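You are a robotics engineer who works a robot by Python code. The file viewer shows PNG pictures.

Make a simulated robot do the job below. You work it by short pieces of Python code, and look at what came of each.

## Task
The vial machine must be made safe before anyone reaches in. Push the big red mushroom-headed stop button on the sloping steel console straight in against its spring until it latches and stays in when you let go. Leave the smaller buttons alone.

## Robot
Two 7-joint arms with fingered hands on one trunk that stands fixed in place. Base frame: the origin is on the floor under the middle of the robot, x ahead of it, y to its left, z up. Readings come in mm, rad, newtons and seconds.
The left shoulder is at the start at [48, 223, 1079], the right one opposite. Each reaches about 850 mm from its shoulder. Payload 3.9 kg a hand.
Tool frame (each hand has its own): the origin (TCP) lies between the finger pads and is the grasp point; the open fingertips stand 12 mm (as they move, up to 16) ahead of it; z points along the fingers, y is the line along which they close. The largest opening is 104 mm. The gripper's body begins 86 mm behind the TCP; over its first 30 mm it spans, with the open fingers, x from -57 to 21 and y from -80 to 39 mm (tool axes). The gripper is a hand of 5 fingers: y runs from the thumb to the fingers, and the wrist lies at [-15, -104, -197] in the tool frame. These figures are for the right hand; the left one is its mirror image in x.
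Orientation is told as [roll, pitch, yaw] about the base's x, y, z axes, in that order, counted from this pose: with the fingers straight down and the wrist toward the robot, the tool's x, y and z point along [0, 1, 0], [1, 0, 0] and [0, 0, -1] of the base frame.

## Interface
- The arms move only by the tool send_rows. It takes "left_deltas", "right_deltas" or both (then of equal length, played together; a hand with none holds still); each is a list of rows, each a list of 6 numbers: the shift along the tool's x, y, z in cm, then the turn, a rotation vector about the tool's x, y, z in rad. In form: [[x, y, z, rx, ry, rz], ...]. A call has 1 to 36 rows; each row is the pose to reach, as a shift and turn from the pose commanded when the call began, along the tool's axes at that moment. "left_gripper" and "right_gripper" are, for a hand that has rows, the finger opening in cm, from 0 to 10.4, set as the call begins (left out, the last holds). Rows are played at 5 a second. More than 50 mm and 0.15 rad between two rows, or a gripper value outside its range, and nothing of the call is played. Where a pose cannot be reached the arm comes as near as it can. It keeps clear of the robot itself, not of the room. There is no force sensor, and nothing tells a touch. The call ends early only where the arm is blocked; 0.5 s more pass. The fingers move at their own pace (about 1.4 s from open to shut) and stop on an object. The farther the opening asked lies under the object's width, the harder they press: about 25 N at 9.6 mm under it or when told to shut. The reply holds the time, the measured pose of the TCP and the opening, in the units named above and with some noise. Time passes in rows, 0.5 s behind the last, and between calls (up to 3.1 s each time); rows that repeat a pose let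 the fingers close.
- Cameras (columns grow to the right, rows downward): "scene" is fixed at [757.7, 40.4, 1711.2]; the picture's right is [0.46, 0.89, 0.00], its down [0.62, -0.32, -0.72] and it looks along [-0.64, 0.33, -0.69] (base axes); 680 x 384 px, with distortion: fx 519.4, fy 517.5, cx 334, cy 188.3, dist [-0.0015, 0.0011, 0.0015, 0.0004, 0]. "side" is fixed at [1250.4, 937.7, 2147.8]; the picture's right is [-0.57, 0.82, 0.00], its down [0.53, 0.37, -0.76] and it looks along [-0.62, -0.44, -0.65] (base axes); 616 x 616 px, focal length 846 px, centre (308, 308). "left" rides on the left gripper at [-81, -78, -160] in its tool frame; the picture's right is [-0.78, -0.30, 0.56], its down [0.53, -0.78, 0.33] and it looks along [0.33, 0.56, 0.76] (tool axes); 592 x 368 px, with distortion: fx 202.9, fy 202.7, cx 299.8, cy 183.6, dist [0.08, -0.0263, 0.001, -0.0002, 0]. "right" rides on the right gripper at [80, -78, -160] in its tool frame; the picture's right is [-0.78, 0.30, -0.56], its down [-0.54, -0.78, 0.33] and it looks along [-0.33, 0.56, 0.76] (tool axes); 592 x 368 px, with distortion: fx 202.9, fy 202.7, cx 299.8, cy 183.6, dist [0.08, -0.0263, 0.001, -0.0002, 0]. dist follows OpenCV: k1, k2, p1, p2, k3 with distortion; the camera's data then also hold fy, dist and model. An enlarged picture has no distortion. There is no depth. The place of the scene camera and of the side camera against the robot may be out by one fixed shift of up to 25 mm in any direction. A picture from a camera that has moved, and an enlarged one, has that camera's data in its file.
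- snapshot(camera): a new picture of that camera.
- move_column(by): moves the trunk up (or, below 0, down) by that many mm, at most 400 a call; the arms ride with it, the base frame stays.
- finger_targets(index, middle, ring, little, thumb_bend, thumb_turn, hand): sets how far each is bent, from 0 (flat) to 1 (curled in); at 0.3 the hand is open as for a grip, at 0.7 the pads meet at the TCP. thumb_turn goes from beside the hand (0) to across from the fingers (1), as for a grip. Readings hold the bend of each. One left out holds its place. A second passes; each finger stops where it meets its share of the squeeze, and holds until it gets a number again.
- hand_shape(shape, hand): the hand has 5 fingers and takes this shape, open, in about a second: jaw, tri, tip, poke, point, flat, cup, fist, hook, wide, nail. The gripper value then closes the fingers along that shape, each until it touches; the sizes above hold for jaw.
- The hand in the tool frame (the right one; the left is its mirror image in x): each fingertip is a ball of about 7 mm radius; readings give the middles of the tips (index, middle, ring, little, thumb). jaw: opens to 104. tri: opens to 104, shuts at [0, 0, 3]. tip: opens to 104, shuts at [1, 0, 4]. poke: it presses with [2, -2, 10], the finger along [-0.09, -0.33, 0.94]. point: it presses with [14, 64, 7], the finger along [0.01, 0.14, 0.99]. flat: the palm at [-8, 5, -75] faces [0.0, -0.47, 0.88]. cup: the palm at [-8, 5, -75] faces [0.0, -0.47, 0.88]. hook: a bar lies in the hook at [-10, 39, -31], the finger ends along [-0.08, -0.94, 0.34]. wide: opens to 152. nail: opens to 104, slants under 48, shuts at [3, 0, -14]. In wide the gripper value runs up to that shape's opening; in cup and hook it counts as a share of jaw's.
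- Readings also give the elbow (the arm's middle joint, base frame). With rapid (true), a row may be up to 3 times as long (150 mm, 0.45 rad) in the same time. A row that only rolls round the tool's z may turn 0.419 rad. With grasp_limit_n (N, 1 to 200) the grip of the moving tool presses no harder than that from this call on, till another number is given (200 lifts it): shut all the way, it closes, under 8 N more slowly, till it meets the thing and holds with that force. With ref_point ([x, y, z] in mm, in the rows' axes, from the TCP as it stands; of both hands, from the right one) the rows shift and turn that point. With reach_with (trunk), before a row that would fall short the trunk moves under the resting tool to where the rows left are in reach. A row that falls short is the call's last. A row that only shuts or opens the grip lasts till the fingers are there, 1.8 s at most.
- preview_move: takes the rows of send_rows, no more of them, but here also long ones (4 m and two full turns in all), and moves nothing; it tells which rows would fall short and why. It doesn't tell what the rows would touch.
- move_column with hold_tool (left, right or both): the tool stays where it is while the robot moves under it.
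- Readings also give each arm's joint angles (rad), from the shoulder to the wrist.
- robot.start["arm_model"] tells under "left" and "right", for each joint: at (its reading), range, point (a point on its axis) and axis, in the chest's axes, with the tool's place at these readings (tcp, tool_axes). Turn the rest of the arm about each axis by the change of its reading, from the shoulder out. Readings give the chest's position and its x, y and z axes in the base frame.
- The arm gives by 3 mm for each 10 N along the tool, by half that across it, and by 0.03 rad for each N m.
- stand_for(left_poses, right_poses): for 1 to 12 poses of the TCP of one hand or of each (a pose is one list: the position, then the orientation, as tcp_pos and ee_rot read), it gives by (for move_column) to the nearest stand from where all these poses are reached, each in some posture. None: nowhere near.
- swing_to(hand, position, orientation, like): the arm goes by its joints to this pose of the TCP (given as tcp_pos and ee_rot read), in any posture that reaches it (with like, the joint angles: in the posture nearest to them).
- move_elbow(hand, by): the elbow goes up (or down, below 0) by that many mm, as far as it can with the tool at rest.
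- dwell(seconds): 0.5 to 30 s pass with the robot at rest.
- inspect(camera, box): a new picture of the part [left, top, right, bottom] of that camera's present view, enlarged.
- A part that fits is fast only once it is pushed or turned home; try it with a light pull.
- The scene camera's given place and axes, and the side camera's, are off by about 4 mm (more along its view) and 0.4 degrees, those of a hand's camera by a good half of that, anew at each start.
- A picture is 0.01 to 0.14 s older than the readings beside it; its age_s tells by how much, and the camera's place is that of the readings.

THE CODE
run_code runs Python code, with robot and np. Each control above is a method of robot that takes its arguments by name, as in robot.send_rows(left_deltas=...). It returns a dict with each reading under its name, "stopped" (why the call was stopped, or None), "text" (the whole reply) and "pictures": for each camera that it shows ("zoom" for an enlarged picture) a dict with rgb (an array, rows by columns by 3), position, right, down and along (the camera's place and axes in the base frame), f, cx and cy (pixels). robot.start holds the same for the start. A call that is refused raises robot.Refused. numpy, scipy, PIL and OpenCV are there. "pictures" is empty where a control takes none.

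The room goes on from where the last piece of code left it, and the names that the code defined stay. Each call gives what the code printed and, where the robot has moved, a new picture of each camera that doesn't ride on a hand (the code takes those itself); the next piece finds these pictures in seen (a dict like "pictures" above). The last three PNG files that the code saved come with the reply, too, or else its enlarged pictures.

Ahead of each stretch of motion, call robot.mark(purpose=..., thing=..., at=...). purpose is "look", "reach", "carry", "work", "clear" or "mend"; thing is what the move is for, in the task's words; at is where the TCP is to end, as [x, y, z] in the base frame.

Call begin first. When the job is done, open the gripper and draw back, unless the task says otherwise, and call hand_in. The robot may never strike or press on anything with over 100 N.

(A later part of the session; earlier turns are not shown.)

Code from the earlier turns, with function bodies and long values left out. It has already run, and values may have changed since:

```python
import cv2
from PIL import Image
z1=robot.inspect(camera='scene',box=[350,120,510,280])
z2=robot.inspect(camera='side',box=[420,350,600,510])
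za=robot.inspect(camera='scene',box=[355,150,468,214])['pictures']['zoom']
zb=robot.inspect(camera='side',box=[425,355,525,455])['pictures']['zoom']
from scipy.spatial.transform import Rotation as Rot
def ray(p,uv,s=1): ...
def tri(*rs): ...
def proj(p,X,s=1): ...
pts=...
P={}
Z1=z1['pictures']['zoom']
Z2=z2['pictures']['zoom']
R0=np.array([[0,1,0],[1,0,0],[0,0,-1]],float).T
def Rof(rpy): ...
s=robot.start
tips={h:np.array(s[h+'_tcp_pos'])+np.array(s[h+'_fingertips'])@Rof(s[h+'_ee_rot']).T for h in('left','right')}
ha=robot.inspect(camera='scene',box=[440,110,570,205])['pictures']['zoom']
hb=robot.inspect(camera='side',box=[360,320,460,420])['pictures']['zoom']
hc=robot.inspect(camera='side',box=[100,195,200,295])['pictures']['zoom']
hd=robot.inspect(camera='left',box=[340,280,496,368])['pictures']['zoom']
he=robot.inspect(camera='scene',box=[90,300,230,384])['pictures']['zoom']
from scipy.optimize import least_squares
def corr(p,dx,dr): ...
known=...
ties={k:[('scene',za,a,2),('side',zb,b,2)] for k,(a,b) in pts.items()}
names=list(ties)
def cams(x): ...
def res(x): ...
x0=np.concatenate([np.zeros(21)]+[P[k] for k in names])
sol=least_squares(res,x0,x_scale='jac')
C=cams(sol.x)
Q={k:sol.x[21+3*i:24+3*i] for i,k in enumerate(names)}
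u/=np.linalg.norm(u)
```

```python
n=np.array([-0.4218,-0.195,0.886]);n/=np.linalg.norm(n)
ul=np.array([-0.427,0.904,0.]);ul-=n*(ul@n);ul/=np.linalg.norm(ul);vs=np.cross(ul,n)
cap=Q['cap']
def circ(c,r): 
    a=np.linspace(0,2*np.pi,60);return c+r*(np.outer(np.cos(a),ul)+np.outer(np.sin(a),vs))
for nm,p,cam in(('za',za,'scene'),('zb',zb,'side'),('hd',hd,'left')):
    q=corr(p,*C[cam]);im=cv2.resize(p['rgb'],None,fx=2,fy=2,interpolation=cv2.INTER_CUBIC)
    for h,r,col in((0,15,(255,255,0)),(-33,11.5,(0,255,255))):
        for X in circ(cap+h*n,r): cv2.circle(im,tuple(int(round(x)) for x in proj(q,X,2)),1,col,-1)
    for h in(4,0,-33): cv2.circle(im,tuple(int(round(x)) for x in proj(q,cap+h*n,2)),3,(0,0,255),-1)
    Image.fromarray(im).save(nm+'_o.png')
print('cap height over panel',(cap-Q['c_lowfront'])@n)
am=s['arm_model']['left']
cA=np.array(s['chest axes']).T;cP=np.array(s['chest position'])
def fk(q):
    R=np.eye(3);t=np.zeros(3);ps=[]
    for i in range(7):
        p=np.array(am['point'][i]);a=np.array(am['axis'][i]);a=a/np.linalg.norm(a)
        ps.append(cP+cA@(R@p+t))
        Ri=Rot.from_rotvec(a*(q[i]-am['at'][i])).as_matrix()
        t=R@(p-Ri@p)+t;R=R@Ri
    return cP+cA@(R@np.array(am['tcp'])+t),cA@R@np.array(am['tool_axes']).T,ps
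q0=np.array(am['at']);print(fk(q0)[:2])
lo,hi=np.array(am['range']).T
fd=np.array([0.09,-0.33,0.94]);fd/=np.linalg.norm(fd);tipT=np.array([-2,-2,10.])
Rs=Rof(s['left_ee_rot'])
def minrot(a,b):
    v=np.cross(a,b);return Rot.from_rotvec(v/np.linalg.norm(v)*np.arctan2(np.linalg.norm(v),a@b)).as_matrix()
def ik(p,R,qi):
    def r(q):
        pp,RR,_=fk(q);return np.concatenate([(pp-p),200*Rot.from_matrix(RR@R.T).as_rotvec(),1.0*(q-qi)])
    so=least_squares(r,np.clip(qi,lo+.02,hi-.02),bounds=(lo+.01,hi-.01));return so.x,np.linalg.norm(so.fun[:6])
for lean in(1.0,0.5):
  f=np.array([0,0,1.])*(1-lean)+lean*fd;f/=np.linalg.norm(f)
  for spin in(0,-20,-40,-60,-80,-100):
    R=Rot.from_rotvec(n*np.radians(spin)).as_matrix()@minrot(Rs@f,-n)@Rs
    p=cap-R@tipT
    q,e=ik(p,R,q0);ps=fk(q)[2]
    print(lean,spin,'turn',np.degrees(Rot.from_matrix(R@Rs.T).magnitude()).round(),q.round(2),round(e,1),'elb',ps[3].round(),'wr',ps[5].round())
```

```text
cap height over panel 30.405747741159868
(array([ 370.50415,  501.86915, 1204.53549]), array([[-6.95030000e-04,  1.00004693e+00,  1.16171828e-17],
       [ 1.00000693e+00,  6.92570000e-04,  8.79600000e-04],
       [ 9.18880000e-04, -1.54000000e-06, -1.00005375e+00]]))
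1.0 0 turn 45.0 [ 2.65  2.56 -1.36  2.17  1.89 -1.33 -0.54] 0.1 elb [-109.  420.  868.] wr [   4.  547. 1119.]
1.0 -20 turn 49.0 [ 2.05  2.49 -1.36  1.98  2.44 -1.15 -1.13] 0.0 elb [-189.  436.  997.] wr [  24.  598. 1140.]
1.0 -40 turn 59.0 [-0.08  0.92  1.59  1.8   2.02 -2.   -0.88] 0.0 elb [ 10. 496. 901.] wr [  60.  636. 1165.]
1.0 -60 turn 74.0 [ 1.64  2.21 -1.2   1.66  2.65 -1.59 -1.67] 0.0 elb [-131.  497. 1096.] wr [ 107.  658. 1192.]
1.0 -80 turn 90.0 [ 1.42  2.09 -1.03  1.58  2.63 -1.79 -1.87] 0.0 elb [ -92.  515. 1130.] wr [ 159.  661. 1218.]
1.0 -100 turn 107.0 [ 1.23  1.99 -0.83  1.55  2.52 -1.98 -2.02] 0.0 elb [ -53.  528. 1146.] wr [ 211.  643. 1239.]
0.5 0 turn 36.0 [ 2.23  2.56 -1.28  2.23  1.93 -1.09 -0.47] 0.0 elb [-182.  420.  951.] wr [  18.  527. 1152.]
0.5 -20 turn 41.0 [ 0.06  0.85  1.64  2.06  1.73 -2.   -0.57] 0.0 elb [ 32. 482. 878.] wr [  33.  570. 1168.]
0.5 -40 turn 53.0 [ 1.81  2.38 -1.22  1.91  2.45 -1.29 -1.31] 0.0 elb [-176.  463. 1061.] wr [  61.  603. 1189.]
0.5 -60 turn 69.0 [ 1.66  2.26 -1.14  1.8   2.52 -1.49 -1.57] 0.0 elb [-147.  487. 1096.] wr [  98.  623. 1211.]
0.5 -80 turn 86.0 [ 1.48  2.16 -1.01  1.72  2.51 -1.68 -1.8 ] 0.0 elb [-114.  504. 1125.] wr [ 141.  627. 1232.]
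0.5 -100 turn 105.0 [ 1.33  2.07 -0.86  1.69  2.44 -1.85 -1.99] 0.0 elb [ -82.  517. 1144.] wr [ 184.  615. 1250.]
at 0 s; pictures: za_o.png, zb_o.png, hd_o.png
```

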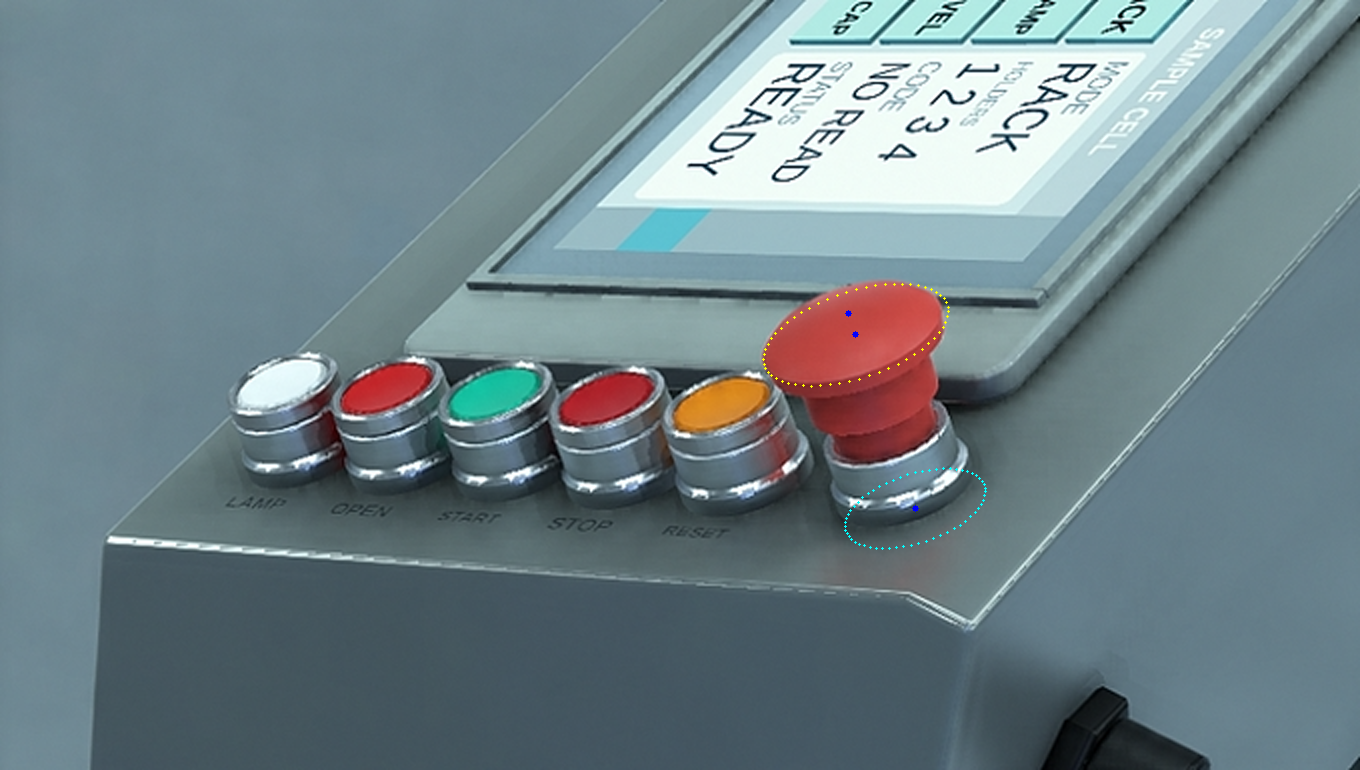

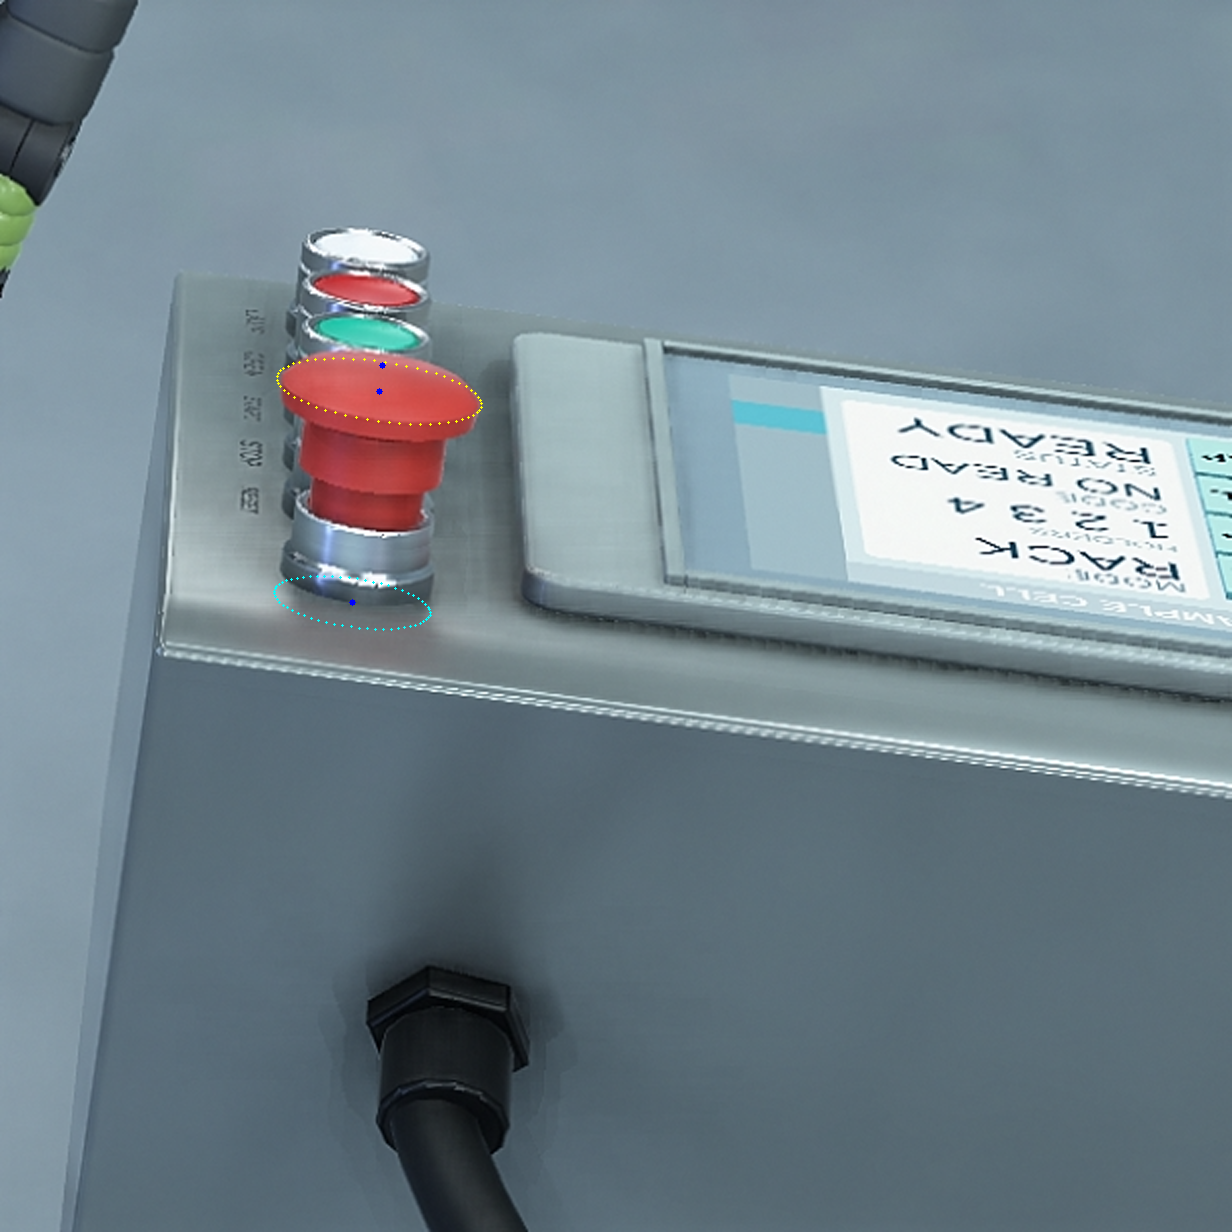

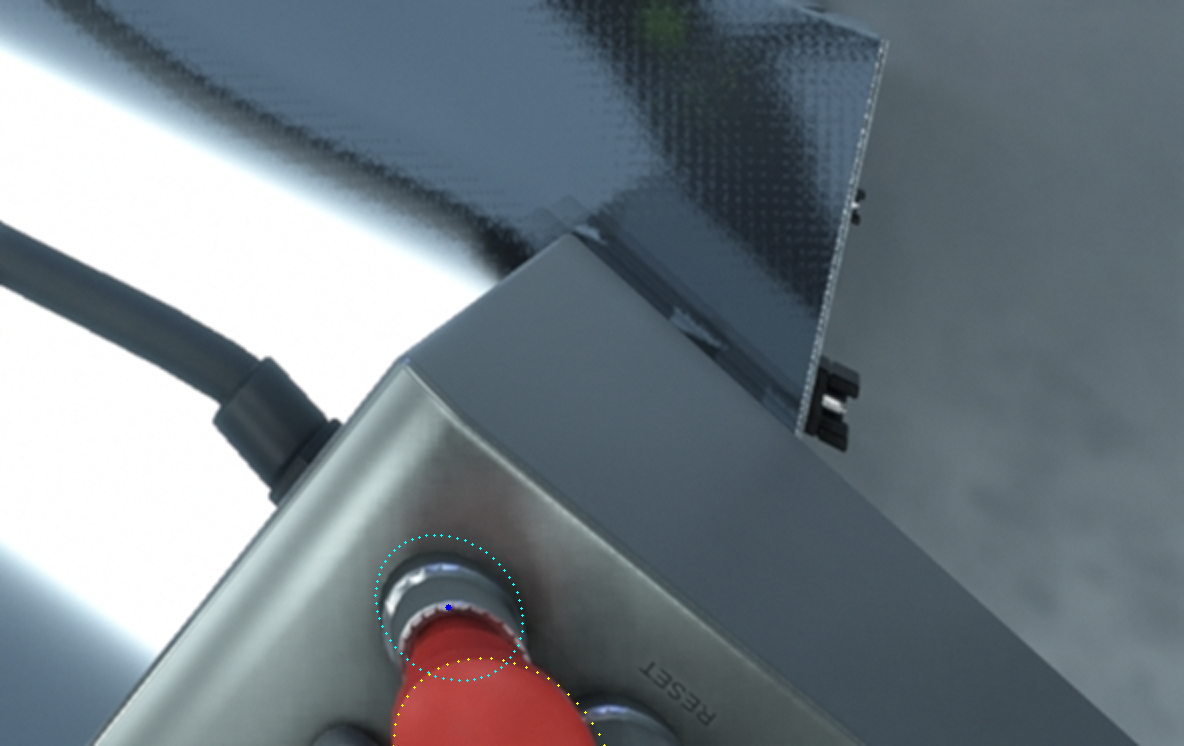

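```python
apex=cap+4.5*n
def goal(lean,spin):
    f=np.array([0,0,1.])*(1-lean)+lean*fd;f/=np.linalg.norm(f)
    return Rot.from_rotvec(n*np.radians(spin)).as_matrix()@minrot(Rs@f,-n)@Rs
def rows_of(p0,Ra,poses):
    return [list(Ra.T@(p-p0)/10)+list(Rot.from_matrix(Ra.T@R).as_rotvec()) for p,R in poses]
def approach(p0,Ra,Rg,h,N=14):
    pe=apex+h*n-Rg@tipT
    c1=p0+(pe-p0)*0.3+np.array([0,0,25.]);c2=pe+55*n
    rv=Rot.from_matrix(Rg@Ra.T).as_rotvec();out=[]
    for i in range(1,N+1):
        t=i/N;t=0.35*t+0.65*(3*t*t-2*t**3)
        p=(1-t)**3*p0+3*(1-t)**2*t*c1+3*(1-t)*t*t*c2+t**3*pe
        out.append((p,Rot.from_rotvec(rv*t).as_matrix()@Ra))
    return out
p0=np.array(s['left_tcp_pos'])
for lean,spin in((0.7,-35),(0.7,-50),(0.7,-65)):
    Rg=goal(lean,spin);ps_=approach(p0,Rs,Rg,20)
    full=ps_+[(apex+h*n-Rg@tipT,Rg) for h in(8,-4,-15)]
    r=robot.preview_move(left_deltas=rows_of(p0,Rs,full));print(lean,spin,r['text'])
    q=q0.copy()
    for p,R in full: q,e=ik(p,R,q)
    print(q.round(2),e,[x.round() for x in fk(q)[2][3:6]])
```

```text
0.7 -35 every row is in reach
left fingertips at the last pose, as now bent (base frame): [[256.0, 488.0, 1059.0], [266.0, 500.0, 1065.0], [274.0, 512.0, 1075.0], [270.0, 526.0, 1095.0], [184.0, 568.0, 1013.0]]
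[-0.08  0.89  1.6   1.91  1.91 -1.96 -0.82] 0.000265230582582009 [array([  6., 489., 891.]), array([ 21., 541., 974.]), array([  55.,  611., 1164.])]
0.7 -50 every row is in reach
left fingertips at the last pose, as now bent (base frame): [[246.0, 478.0, 1053.0], [259.0, 487.0, 1059.0], [270.0, 496.0, 1069.0], [270.0, 508.0, 1091.0], [194.0, 578.0, 1020.0]]
[-0.29  0.98  1.6   1.8   2.05 -1.96 -1.04] 0.0002592793154136954 [array([-20., 506., 927.]), array([  11.,  559., 1004.]), array([  84.,  631., 1182.])]
0.7 -65 every row is in reach
left fingertips at the last pose, as now bent (base frame): [[234.0, 472.0, 1046.0], [250.0, 477.0, 1052.0], [262.0, 482.0, 1063.0], [266.0, 491.0, 1085.0], [205.0, 584.0, 1027.0]]
[ 1.93  2.14 -1.25  1.72  2.41 -1.69 -1.53] 0.00030915234918149783 [array([-109.,  510., 1049.]), array([ -43.,  564., 1097.]), array([ 117.,  642., 1201.])]
at 0 s; pictures: scene, side
```

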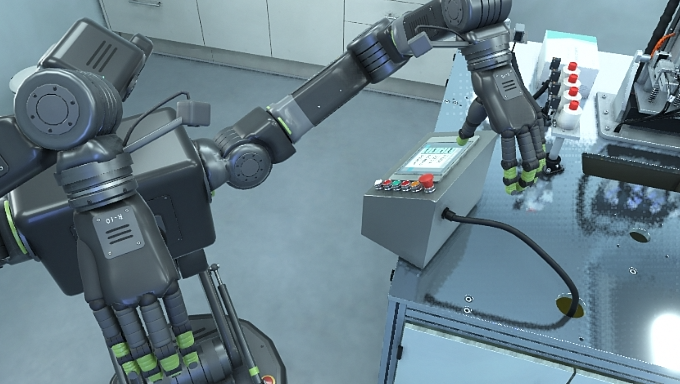

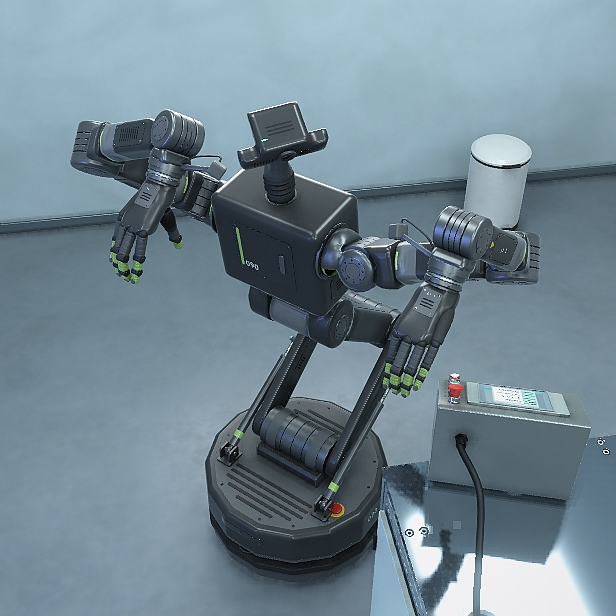

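```python
eh=np.array([0.904,0.427,0]);el=np.array([-0.427,0.904,0]);o_=Q['c_lowfront']
G=np.array([o_+a*eh+b*el+np.array([0,0,z]) for a in np.linspace(0,160,17) for b in np.linspace(0,272,28) for z in [min(a*0.523,80)+8]]+
           [o_+b*el+np.array([0,0,z]) for b in np.linspace(0,272,28) for z in np.linspace(-130,0,14)]+
           [o_+a*eh+np.array([0,0,z]) for a in np.linspace(0,160,17) for z in np.linspace(-130,0,14)])
def clear(q):
    ps=fk(q)[2];pp=np.array([ps[i]+(ps[i+1]-ps[i])*t for i in(2,3,4) for t in np.linspace(0,1,8)])
    return np.min(np.linalg.norm(pp[:,None]-G[None],axis=2))
def jac(q):
    p,R,_=fk(q);J=np.zeros((6,7))
    for i in range(7):
        d=np.zeros(7);d[i]=1e-4;p2,R2,_=fk(q+d);J[:3,i]=(p2-p)/1e-4;J[3:,i]=200*Rot.from_matrix(R2@R.T).as_rotvec()/1e-4
    return J
def track(poses,q,sub=4):
    pa,Ra,_=fk(q);out=[]
    for p,R in poses:
        rv=Rot.from_matrix(R@Ra.T).as_rotvec()
        for k in range(1,sub+1):
            pt=pa+(p-pa)*k/sub;Rt=Rot.from_rotvec(rv*k/sub).as_matrix()@Ra
            for it in range(2):
                pp,RR,_=fk(q);e=np.concatenate([pt-pp,200*Rot.from_matrix(Rt@RR.T).as_rotvec()]);J=jac(q)
                q=np.clip(q+J.T@np.linalg.solve(J@J.T+25*np.eye(6),e),lo,hi)
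        pa,Ra=p,R;out.append(q.copy())
    return out
rng=np.random.default_rng(0)
for lean,spin in((0.7,0),(0.7,-20),(0.7,-40),(0.7,-60),(0.7,-75),(0.7,-90)):
    Rg=goal(lean,spin);full=approach(p0,Rs,Rg,20)+[(apex+h*n-Rg@tipT,Rg) for h in(8,-4,-15)]
    qs=track(full,q0.copy());q=qs[-1]
    print(lean,spin,'tracked',q.round(2),'err',np.linalg.norm(fk(q)[0]-full[-1][0]).round(1),'elb',fk(q)[2][3].round(),'clear',round(min(clear(x) for x in qs)))
    sols=[]
    for k in range(30):
        qi=np.clip(q0+rng.normal(0,0.9,7),lo+.05,hi-.05);qq,e=ik(*full[-1],qi)
        if e<0.5: sols.append((round(clear(qq)),round(fk(qq)[2][3][2])))
    print('   (clear, elbow z):',sorted(set(sols))[:4],sorted(set(sols))[-2:])
```

```text
0.7 0 tracked [ 0.16  0.7   1.68  2.21  1.56 -1.93 -0.41] err 0.0 elb [ 51. 450. 841.] clear 30
   (clear, elbow z): [(47, 844), (51, 843), (53, 843), (57, 842)] [(164, 903), (179, 939)]
0.7 -20 tracked [ 0.06  0.8   1.63  2.03  1.75 -1.96 -0.63] err 0.0 elb [ 32. 472. 866.] clear 35
   (clear, elbow z): [(48, 866), (61, 866), (84, 871), (86, 872)] [(188, 1046), (188, 1086)]
0.7 -40 tracked [-0.12  0.92  1.59  1.87  1.95 -1.97 -0.89] err 0.0 elb [  2. 495. 901.] clear 41
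   (clear, elbow z): [(57, 899), (61, 900), (67, 903), (72, 905)] [(188, 1151), (188, 1252)]
0.7 -60 tracked [-0.44  1.04  1.61  1.74  2.14 -1.97 -1.19] err 0.0 elb [-33. 516. 955.] clear 53
   (clear, elbow z): [(84, 950), (99, 959), (143, 999), (147, 1003)] [(188, 1172), (188, 1183)]
0.7 -75 tracked [-0.78  1.13  1.72  1.68  2.26 -1.97 -1.45] err 0.0 elb [ -50.  528. 1007.] clear 66
   (clear, elbow z): [(118, 1000), (128, 1009), (142, 1022), (190, 1082)] [(192, 1182), (192, 1215)]
0.7 -90 tracked [-1.15  1.2   1.91  1.64  2.32 -2.01 -1.69] err 0.2 elb [ -51.  535. 1056.] clear 79
   (clear, elbow z): [(161, 1059), (168, 1067), (180, 1079), (181, 1080)] [(202, 1193), (202, 1199)]
at 0 s; pictures: none, as the robot has not moved
```

```python
def ik_elb(p,R,qi,zel):
    def r(q):
        pp,RR,ps=fk(q);return np.concatenate([(pp-p),200*Rot.from_matrix(RR@R.T).as_rotvec(),[0.3*(ps[3][2]-zel)],0.05*(q-qi)])
    so=least_squares(r,np.clip(qi,lo+.02,hi-.02),bounds=(lo+.01,hi-.01));return so.x,np.linalg.norm(so.fun[:7])
for lean,spin in((0.7,-30),(0.7,-45),(0.7,-60),(0.7,-75)):
    Rg=goal(lean,spin);pe=apex+45*n-Rg@tipT
    for zel in(1120,1170,1220):
        q,e=ik_elb(pe,Rg,np.array([1.4,2.2,-0.9,1.8,2.4,-1.4,-1.3]),zel)
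        path=[fk(q0+(q-q0)*t) for t in np.linspace(0,1,11)]
        tp=np.array([p+R@tipT for p,R,_ in path])
        qs=track([(apex+h*n-Rg@tipT,Rg) for h in(30,15,0,-15)],q.copy())
        print(lean,spin,zel,q.round(2),round(e,1),'elb',fk(q)[2][3].round(),'end',qs[-1].round(2),round(clear(qs[-1])))
        if zel==1170: print(tp[::2].round().tolist())
```

```text
0.7 -30 1120 [ 1.58  2.55 -1.14  1.93  2.76 -1.16 -1.39] 0.0 elb [-211.  420. 1120.] end [ 1.62  2.49 -1.31  1.95  2.7  -1.06 -1.47] 188
0.7 -30 1170 [ 1.47  2.56 -1.15  1.9   2.85 -1.15 -1.47] 9.8 elb [-207.  419. 1146.] end [ 1.54  2.51 -1.31  1.95  2.79 -1.03 -1.56] 188
[[369.0, 500.0, 1195.0], [338.0, 496.0, 1187.0], [302.0, 504.0, 1171.0], [263.0, 514.0, 1148.0], [228.0, 520.0, 1117.0], [203.0, 521.0, 1083.0]]
0.7 -30 1220 [ 1.44  2.56 -1.13  1.9   2.85 -1.15 -1.47] 22.1 elb [-204.  419. 1156.] end [ 1.53  2.51 -1.31  1.95  2.8  -1.03 -1.56] 188
0.7 -45 1120 [ 1.57  2.42 -1.08  1.82  2.72 -1.38 -1.49] 0.0 elb [-183.  452. 1120.] end [ 1.61  2.37 -1.25  1.83  2.66 -1.28 -1.58] 188
0.7 -45 1170 [ 1.41  2.48 -1.09  1.82  2.85 -1.32 -1.63] 3.3 elb [-187.  437. 1160.] end [ 1.45  2.41 -1.25  1.83  2.8  -1.22 -1.71] 188
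[[369.0, 500.0, 1195.0], [335.0, 500.0, 1182.0], [297.0, 508.0, 1165.0], [258.0, 517.0, 1141.0], [224.0, 521.0, 1112.0], [200.0, 519.0, 1082.0]]
0.7 -45 1220 [ 1.37  2.49 -1.08  1.82  2.85 -1.32 -1.63] 16.8 elb [-186.  435. 1169.] end [ 1.43  2.41 -1.25  1.83  2.81 -1.22 -1.72] 188
0.7 -60 1120 [ 1.55  2.29 -1.01  1.73  2.66 -1.59 -1.58] 0.0 elb [-152.  480. 1120.] end [ 1.59  2.25 -1.18  1.74  2.6  -1.49 -1.68] 188
0.7 -60 1170 [ 1.33  2.38 -1.02  1.73  2.82 -1.51 -1.75] 0.0 elb [-160.  460. 1170.] end [ 1.36  2.32 -1.16  1.74  2.76 -1.41 -1.83] 188
[[369.0, 500.0, 1195.0], [332.0, 504.0, 1178.0], [293.0, 514.0, 1158.0], [256.0, 522.0, 1135.0], [223.0, 524.0, 1108.0], [199.0, 519.0, 1082.0]]
0.7 -60 1220 [ 1.26  2.41 -1.01  1.73  2.85 -1.49 -1.8 ] 10.6 elb [-159.  454. 1188.] end [ 1.3   2.33 -1.16  1.74  2.8  -1.39 -1.88] 188
0.7 -75 1120 [ 1.53  2.16 -0.92  1.66  2.6  -1.78 -1.66] 0.0 elb [-117.  503. 1120.] end [ 1.56  2.14 -1.1   1.68  2.53 -1.68 -1.77] 192
0.7 -75 1170 [ 1.29  2.27 -0.91  1.66  2.73 -1.69 -1.83] 0.0 elb [-131.  483. 1170.] end [ 1.32  2.21 -1.06  1.68  2.67 -1.59 -1.92] 192
[[369.0, 500.0, 1195.0], [329.0, 509.0, 1175.0], [289.0, 520.0, 1155.0], [253.0, 527.0, 1132.0], [222.0, 527.0, 1106.0], [199.0, 519.0, 1082.0]]
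0.7 -75 1220 [ 1.11  2.37 -0.93  1.66  2.85 -1.64 -1.99] 2.3 elb [-131.  463. 1213.] end [ 1.12  2.28 -1.04  1.68  2.79 -1.53 -2.05] 192
at 0 s; pictures: none, as the robot has not moved
```

```python
Rg=goal(0.75,-55);pe=apex+35*n-Rg@tipT
qg,e=ik_elb(pe,Rg,np.array([1.4,2.2,-0.9,1.8,2.4,-1.4,-1.3]),1120);print(qg,e)
rpy=Rot.from_matrix(Rg@R0.T).as_euler('xyz')
robot.mark(purpose='reach',thing='big red mushroom-headed stop button',at=pe.round(1).tolist())
r=robot.hand_shape(shape='poke',hand='left');print(r['text'])
r=robot.swing_to(hand='left',position=pe.tolist(),orientation=rpy.tolist(),like=qg.tolist());print(r['text'])
print(pe,rpy)
def shots(tag,withhand=True):
    out={}
    out['a']=robot.inspect(camera='scene',box=[355,140,468,204])['pictures']['zoom']
    out['b']=robot.inspect(camera='side',box=[405,335,505,435])['pictures']['zoom']
    if withhand: out['l']=robot.inspect(camera='left',box=[225,130,375,223])['pictures']['zoom']
    for k,p in out.items():
        Image.fromarray(cv2.resize(p['rgb'],None,fx=2,fy=2,interpolation=cv2.INTER_CUBIC)).save(tag+k+'.png')
    return out
S1=shots('pre')
```

```text
[ 1.55146817  2.32656279 -1.06903734  1.74779982  2.69602499 -1.50514476
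 -1.58245466] 1.4621117916057931e-05
t: 1.6
left_tcp_pos: [371.7, 504.5, 1203.3]
left_ee_rot: [-0.004, 0.0, -0.001]
left_gripper_width: 0.0
left_shape: poke
left_bend: [0.65, 0.92, 0.93, 0.93, 1.0, 0.94]
left_fingertips: [[-0.5, 9.0, 4.7], [8.8, -2.8, -44.9], [25.0, -7.1, -52.1], [38.3, -9.2, -58.1], [-11.4, 1.6, -38.5]]
left_joint angles: [0.398, 1.965, 0.391, 1.499, 1.936, -1.581, 0.08]
left_elbow: [30.0, 524.7, 1212.7]
right_tcp_pos: [437.4, 23.5, 1239.3]
right_ee_rot: [-0.002, 0.0, 0.002]
right_gripper_width: 103.7
right_shape: jaw
right_bend: [0.3, 0.3, 0.3, 0.3, 0.3, 0.97]
right_fingertips: [[5.7, 57.5, 3.0], [-11.5, 59.1, 3.6], [-28.6, 59.3, 0.3], [-42.5, 57.6, -19.5], [0.1, -58.5, 2.0]]
right_joint angles: [2.436, 0.173, -1.323, 1.382, -1.532, 1.843, -1.916]
right_elbow: [286.9, -261.2, 1303.5]
trunk travel left (down, up): [-200.0, 191.0]
chest position: [8.3, 2.0, 1083.2]
chest axes: [[0.9913, -0.0003, -0.1317], [0.0, 1.0, -0.0022], [0.1317, 0.0022, 0.9913]]
t: 4.7
left_tcp_pos: [200.4, 521.1, 1081.7]
left_ee_rot: [0.428, -0.292, -1.133]
left_gripper_width: 0.0
left_shape: poke
left_bend: [0.71, 0.93, 0.95, 0.96, 1.0, 1.0]
left_fingertips: [[-2.8, -0.3, 3.1], [9.0, -4.7, -47.5], [24.7, -5.8, -55.4], [37.3, -8.8, -61.9], [-6.1, -3.1, -40.9]]
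left_joint angles: [1.606, 2.307, -1.065, 1.751, 2.662, -1.527, -1.538]
left_elbow: [-159.6, 477.1, 1108.3]
right_tcp_pos: [434.2, 23.1, 1239.0]
right_ee_rot: [-0.002, 0.0, 0.002]
right_gripper_width: 103.7
right_shape: jaw
right_bend: [0.3, 0.3, 0.3, 0.3, 0.3, 0.97]
right_fingertips: [[5.7, 57.5, 3.0], [-11.5, 59.1, 3.6], [-28.6, 59.3, 0.3], [-42.5, 57.6, -19.5], [0.1, -58.5, 2.0]]
right_joint angles: [2.438, 0.175, -1.323, 1.382, -1.531, 1.845, -1.918]
right_elbow: [284.6, -259.5, 1299.9]
trunk travel left (down, up): [-200.0, 191.0]
chest position: [8.8, 2.0, 1082.6]
chest axes: [[0.9913, -0.0003, -0.1318], [0.0, 1.0, -0.0022], [0.1318, 0.0022, 0.9913]]
[ 201.04053097  520.34449651 1082.84317906] [ 0.42979364 -0.28986887 -1.13134711]
at 5 s; pictures: scene, side, prea.png, preb.png, prel.png
```

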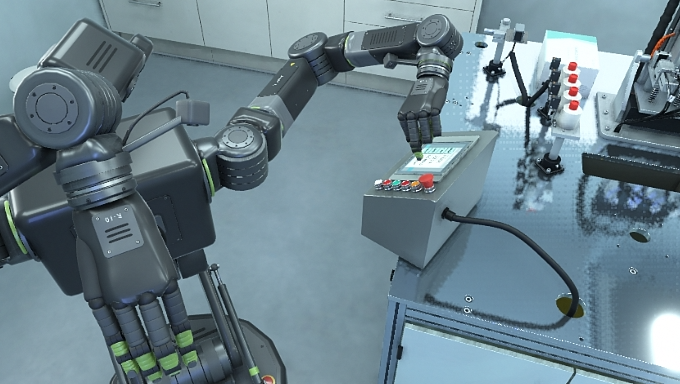

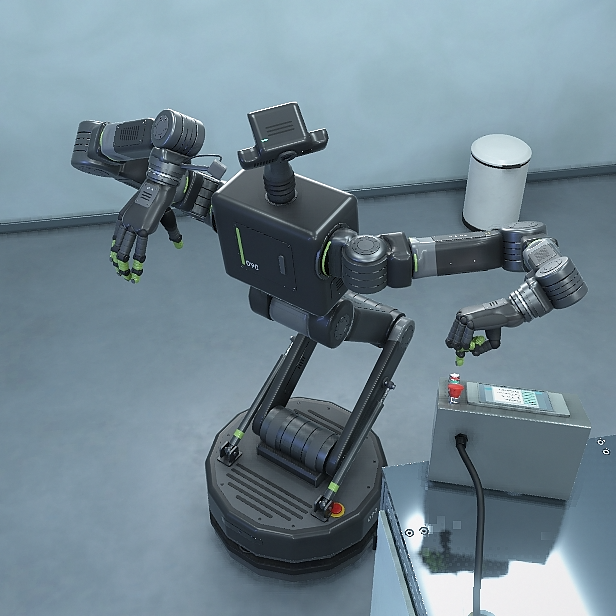

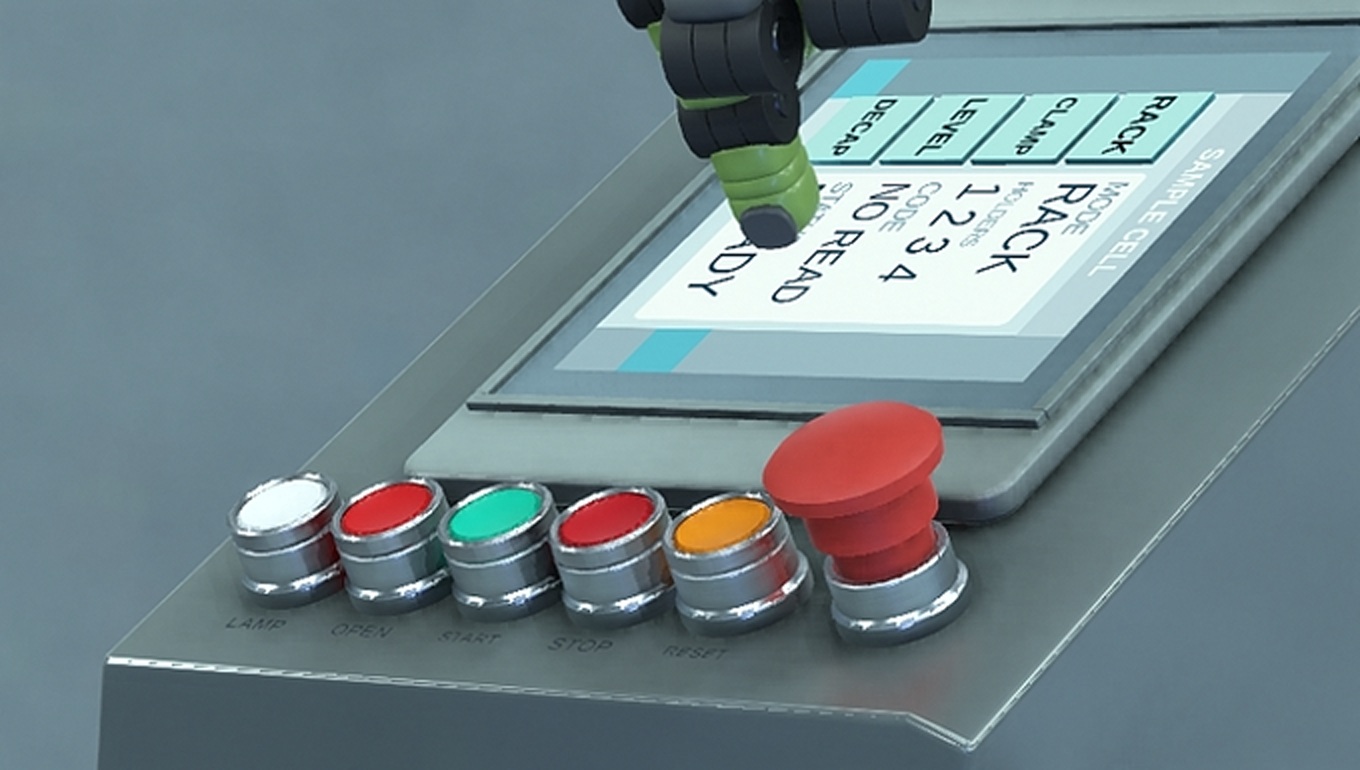

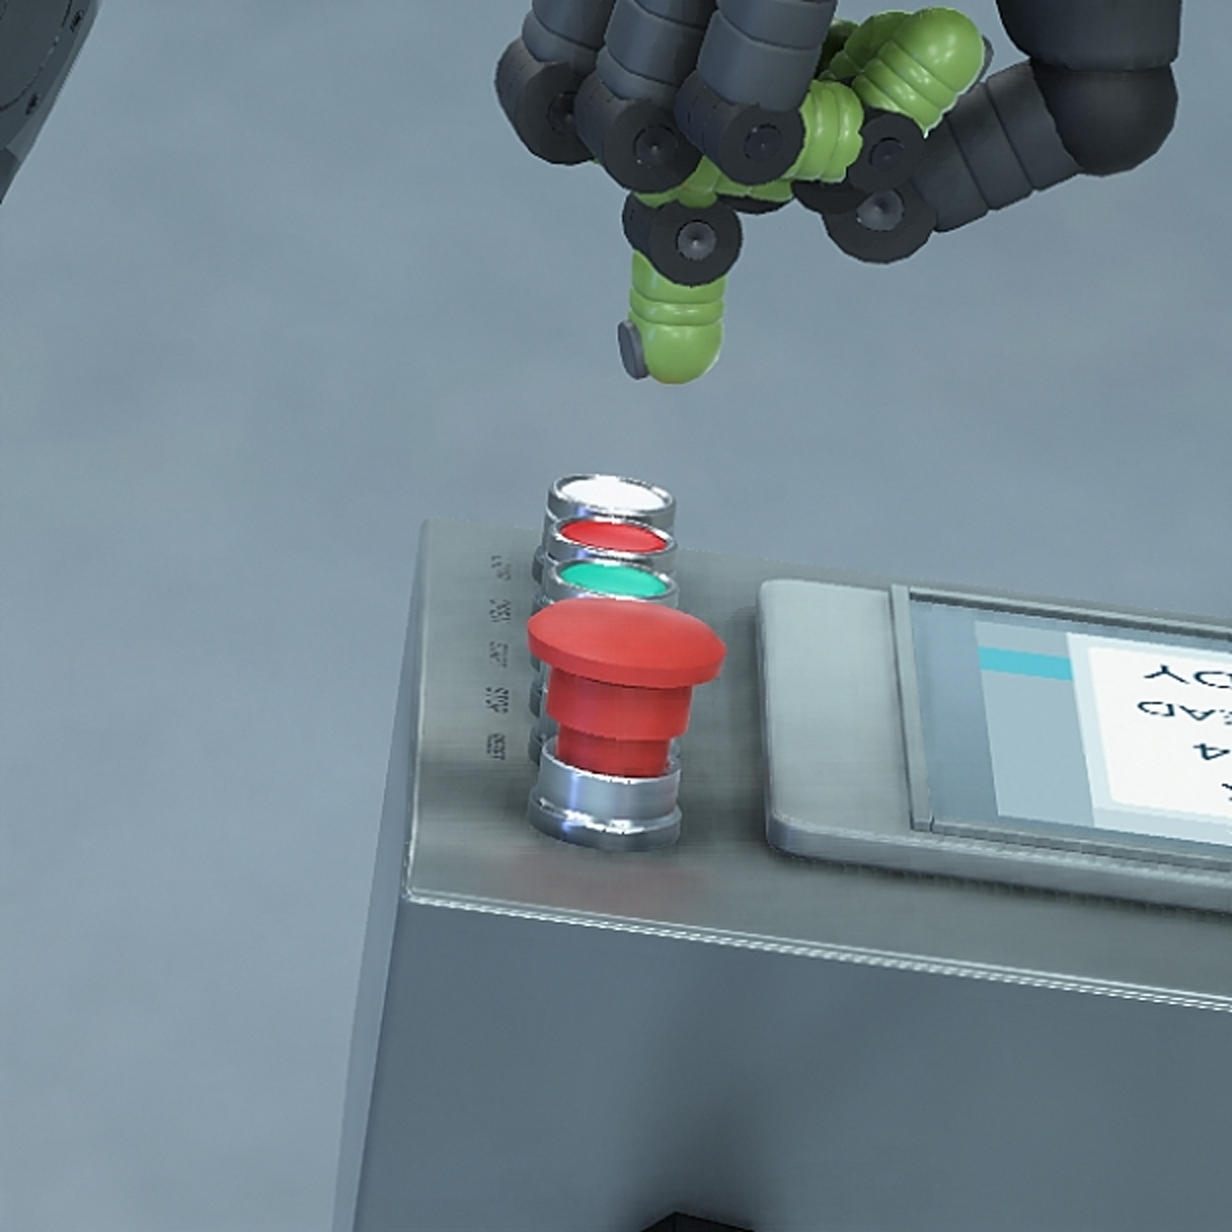

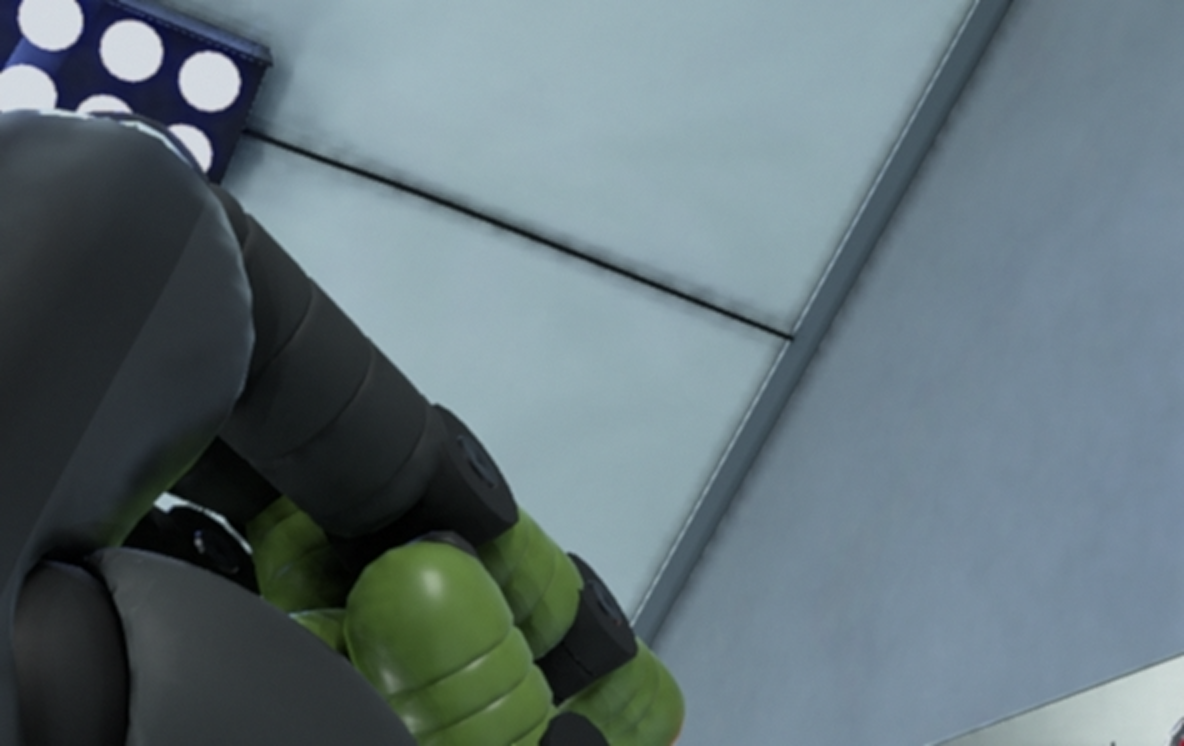

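```python
tp,e=tri(ray(corr(S1['a'],*C['scene']),(775,200),2),ray(corr(S1['b'],*C['side']),(675,338),2))
pc=np.array(r['left_tcp_pos']);Rc=Rof(r['left_ee_rot']);tk=pc+Rc@np.array(r['left_fingertips'][0])
B=np.array([vs,ul,n])
cp,e2=tri(ray(corr(za,*C['scene']),(853,332),2),ray(corr(zb,*C['side']),(380,392),2))
print('tip seen',tp,e,'tip read',tk)
print('rel apex seen',B@(tp-(cp+4.5*n)),'read',B@(tk-apex))
L=robot.inspect(camera='left',box=[255,185,405,278])['pictures']['zoom']
im=cv2.resize(L['rgb'],None,fx=2,fy=2,interpolation=cv2.INTER_CUBIC)
for X in circ(cap,15): cv2.circle(im,tuple(int(round(x)) for x in proj(L,X,2)),1,(255,255,0),-1)
cv2.circle(im,tuple(int(round(x)) for x in proj(L,tk,2)),4,(0,0,255),-1)
Image.fromarray(im).save('L.png')
```

```text
tip seen [ 200.15474253  520.63945265 1078.67389574] [np.float64(0.29534620140857665), np.float64(0.29534620140848283)] tip read [ 199.62236112  519.78739026 1077.79970085]
rel apex seen [ 0.61000139  1.24148068 41.74224499] read [-1.08485505  1.00224239 41.26175704]
at 5 s; pictures: L.png
```

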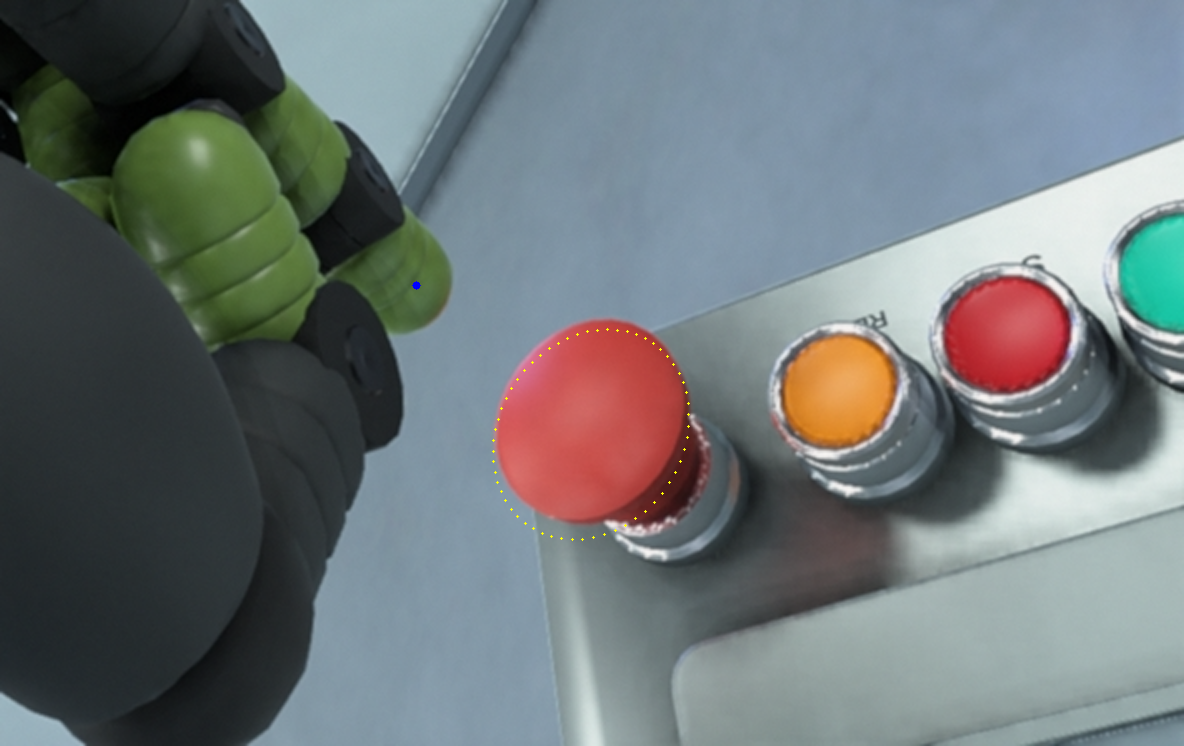

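```python
lat=-1.3*ul
ds=[10,21,29,34,38,42,45,48]
poses=[(pc+lat*min(1,d/21)-d*n,Rc) for d in ds]
robot.mark(purpose='work',thing='big red mushroom-headed stop button',at=poses[-1][0].round(1).tolist())
r2=robot.send_rows(left_deltas=rows_of(pc,Rc,poses))
cmd=poses[-1][0]
def rep(r):
    p=np.array(r['left_tcp_pos']);R=Rof(r['left_ee_rot']);t=p+R@np.array(r['left_fingertips'][0])
    print(r['stopped'],'tcp-cmd',(B@(p-cmd)).round(1),'tip-apex',(B@(t-apex)).round(1),r['left_fingertips'][0],r['left_bend'],r['left_elbow'],r['left_ee_rot'])
rep(r2)
S2=shots('push',False)
```

```text
None tcp-cmd [0.7 1.1 9.7] tip-apex [0.4 1.8 2.5] [-1.9, -1.2, 3.2] [0.71, 0.93, 0.95, 0.96, 1.0, 1.0] [-145.3, 487.3, 1084.9] [0.432, -0.299, -1.135]
at 7 s; pictures: scene, side, pusha.png, pushb.png
```

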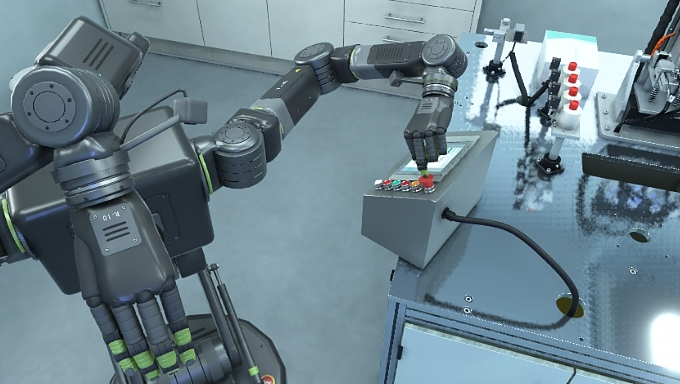

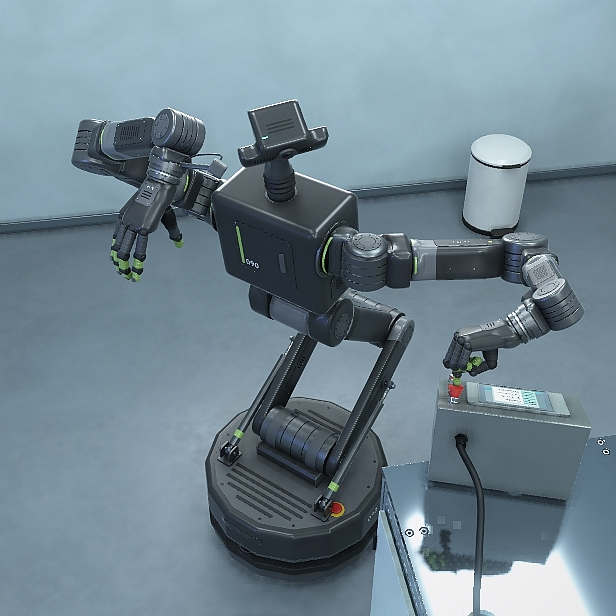

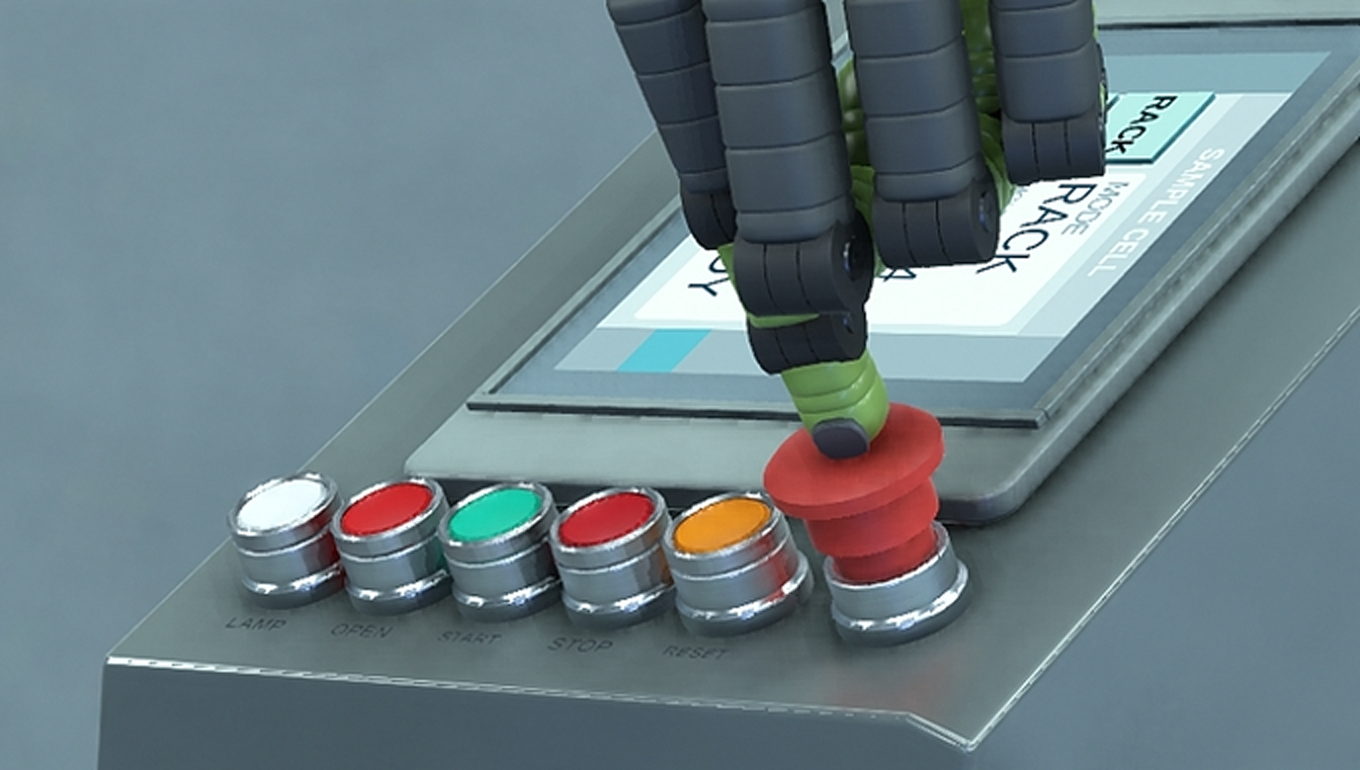

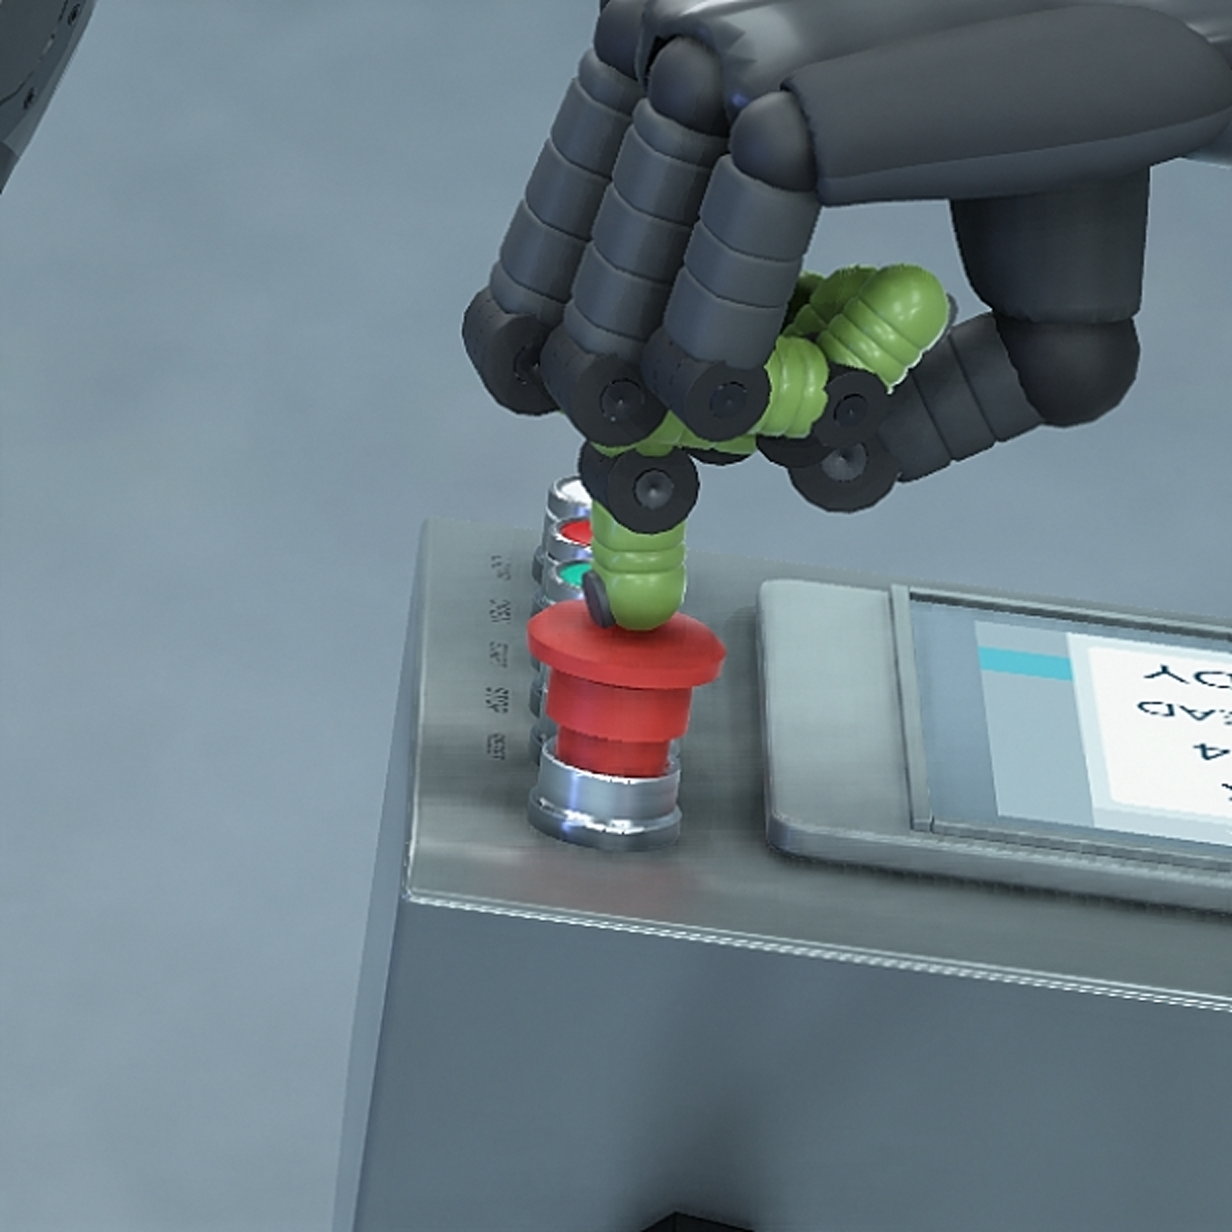

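```python
def along(ds):
    return [list(Rc.T@(-n*d)/10)+[0,0,0] for d in ds]
robot.mark(purpose='work',thing='big red mushroom-headed stop button',at=(cmd-9*n).round(1).tolist())
r3=robot.send_rows(left_deltas=along([3,6,9]));cmd=cmd-9*n
rep(r3)
S3=shots('push2',False)
```

```text
None tcp-cmd [-0.5  2.4 12.4] tip-apex [-1.   2.6 -2.7] [-2.2, -0.6, 2.4] [0.71, 0.93, 0.95, 0.96, 1.0, 1.0] [-144.4, 488.8, 1083.7] [0.432, -0.301, -1.136]
at 8 s; pictures: scene, side, push2a.png, push2b.png
```

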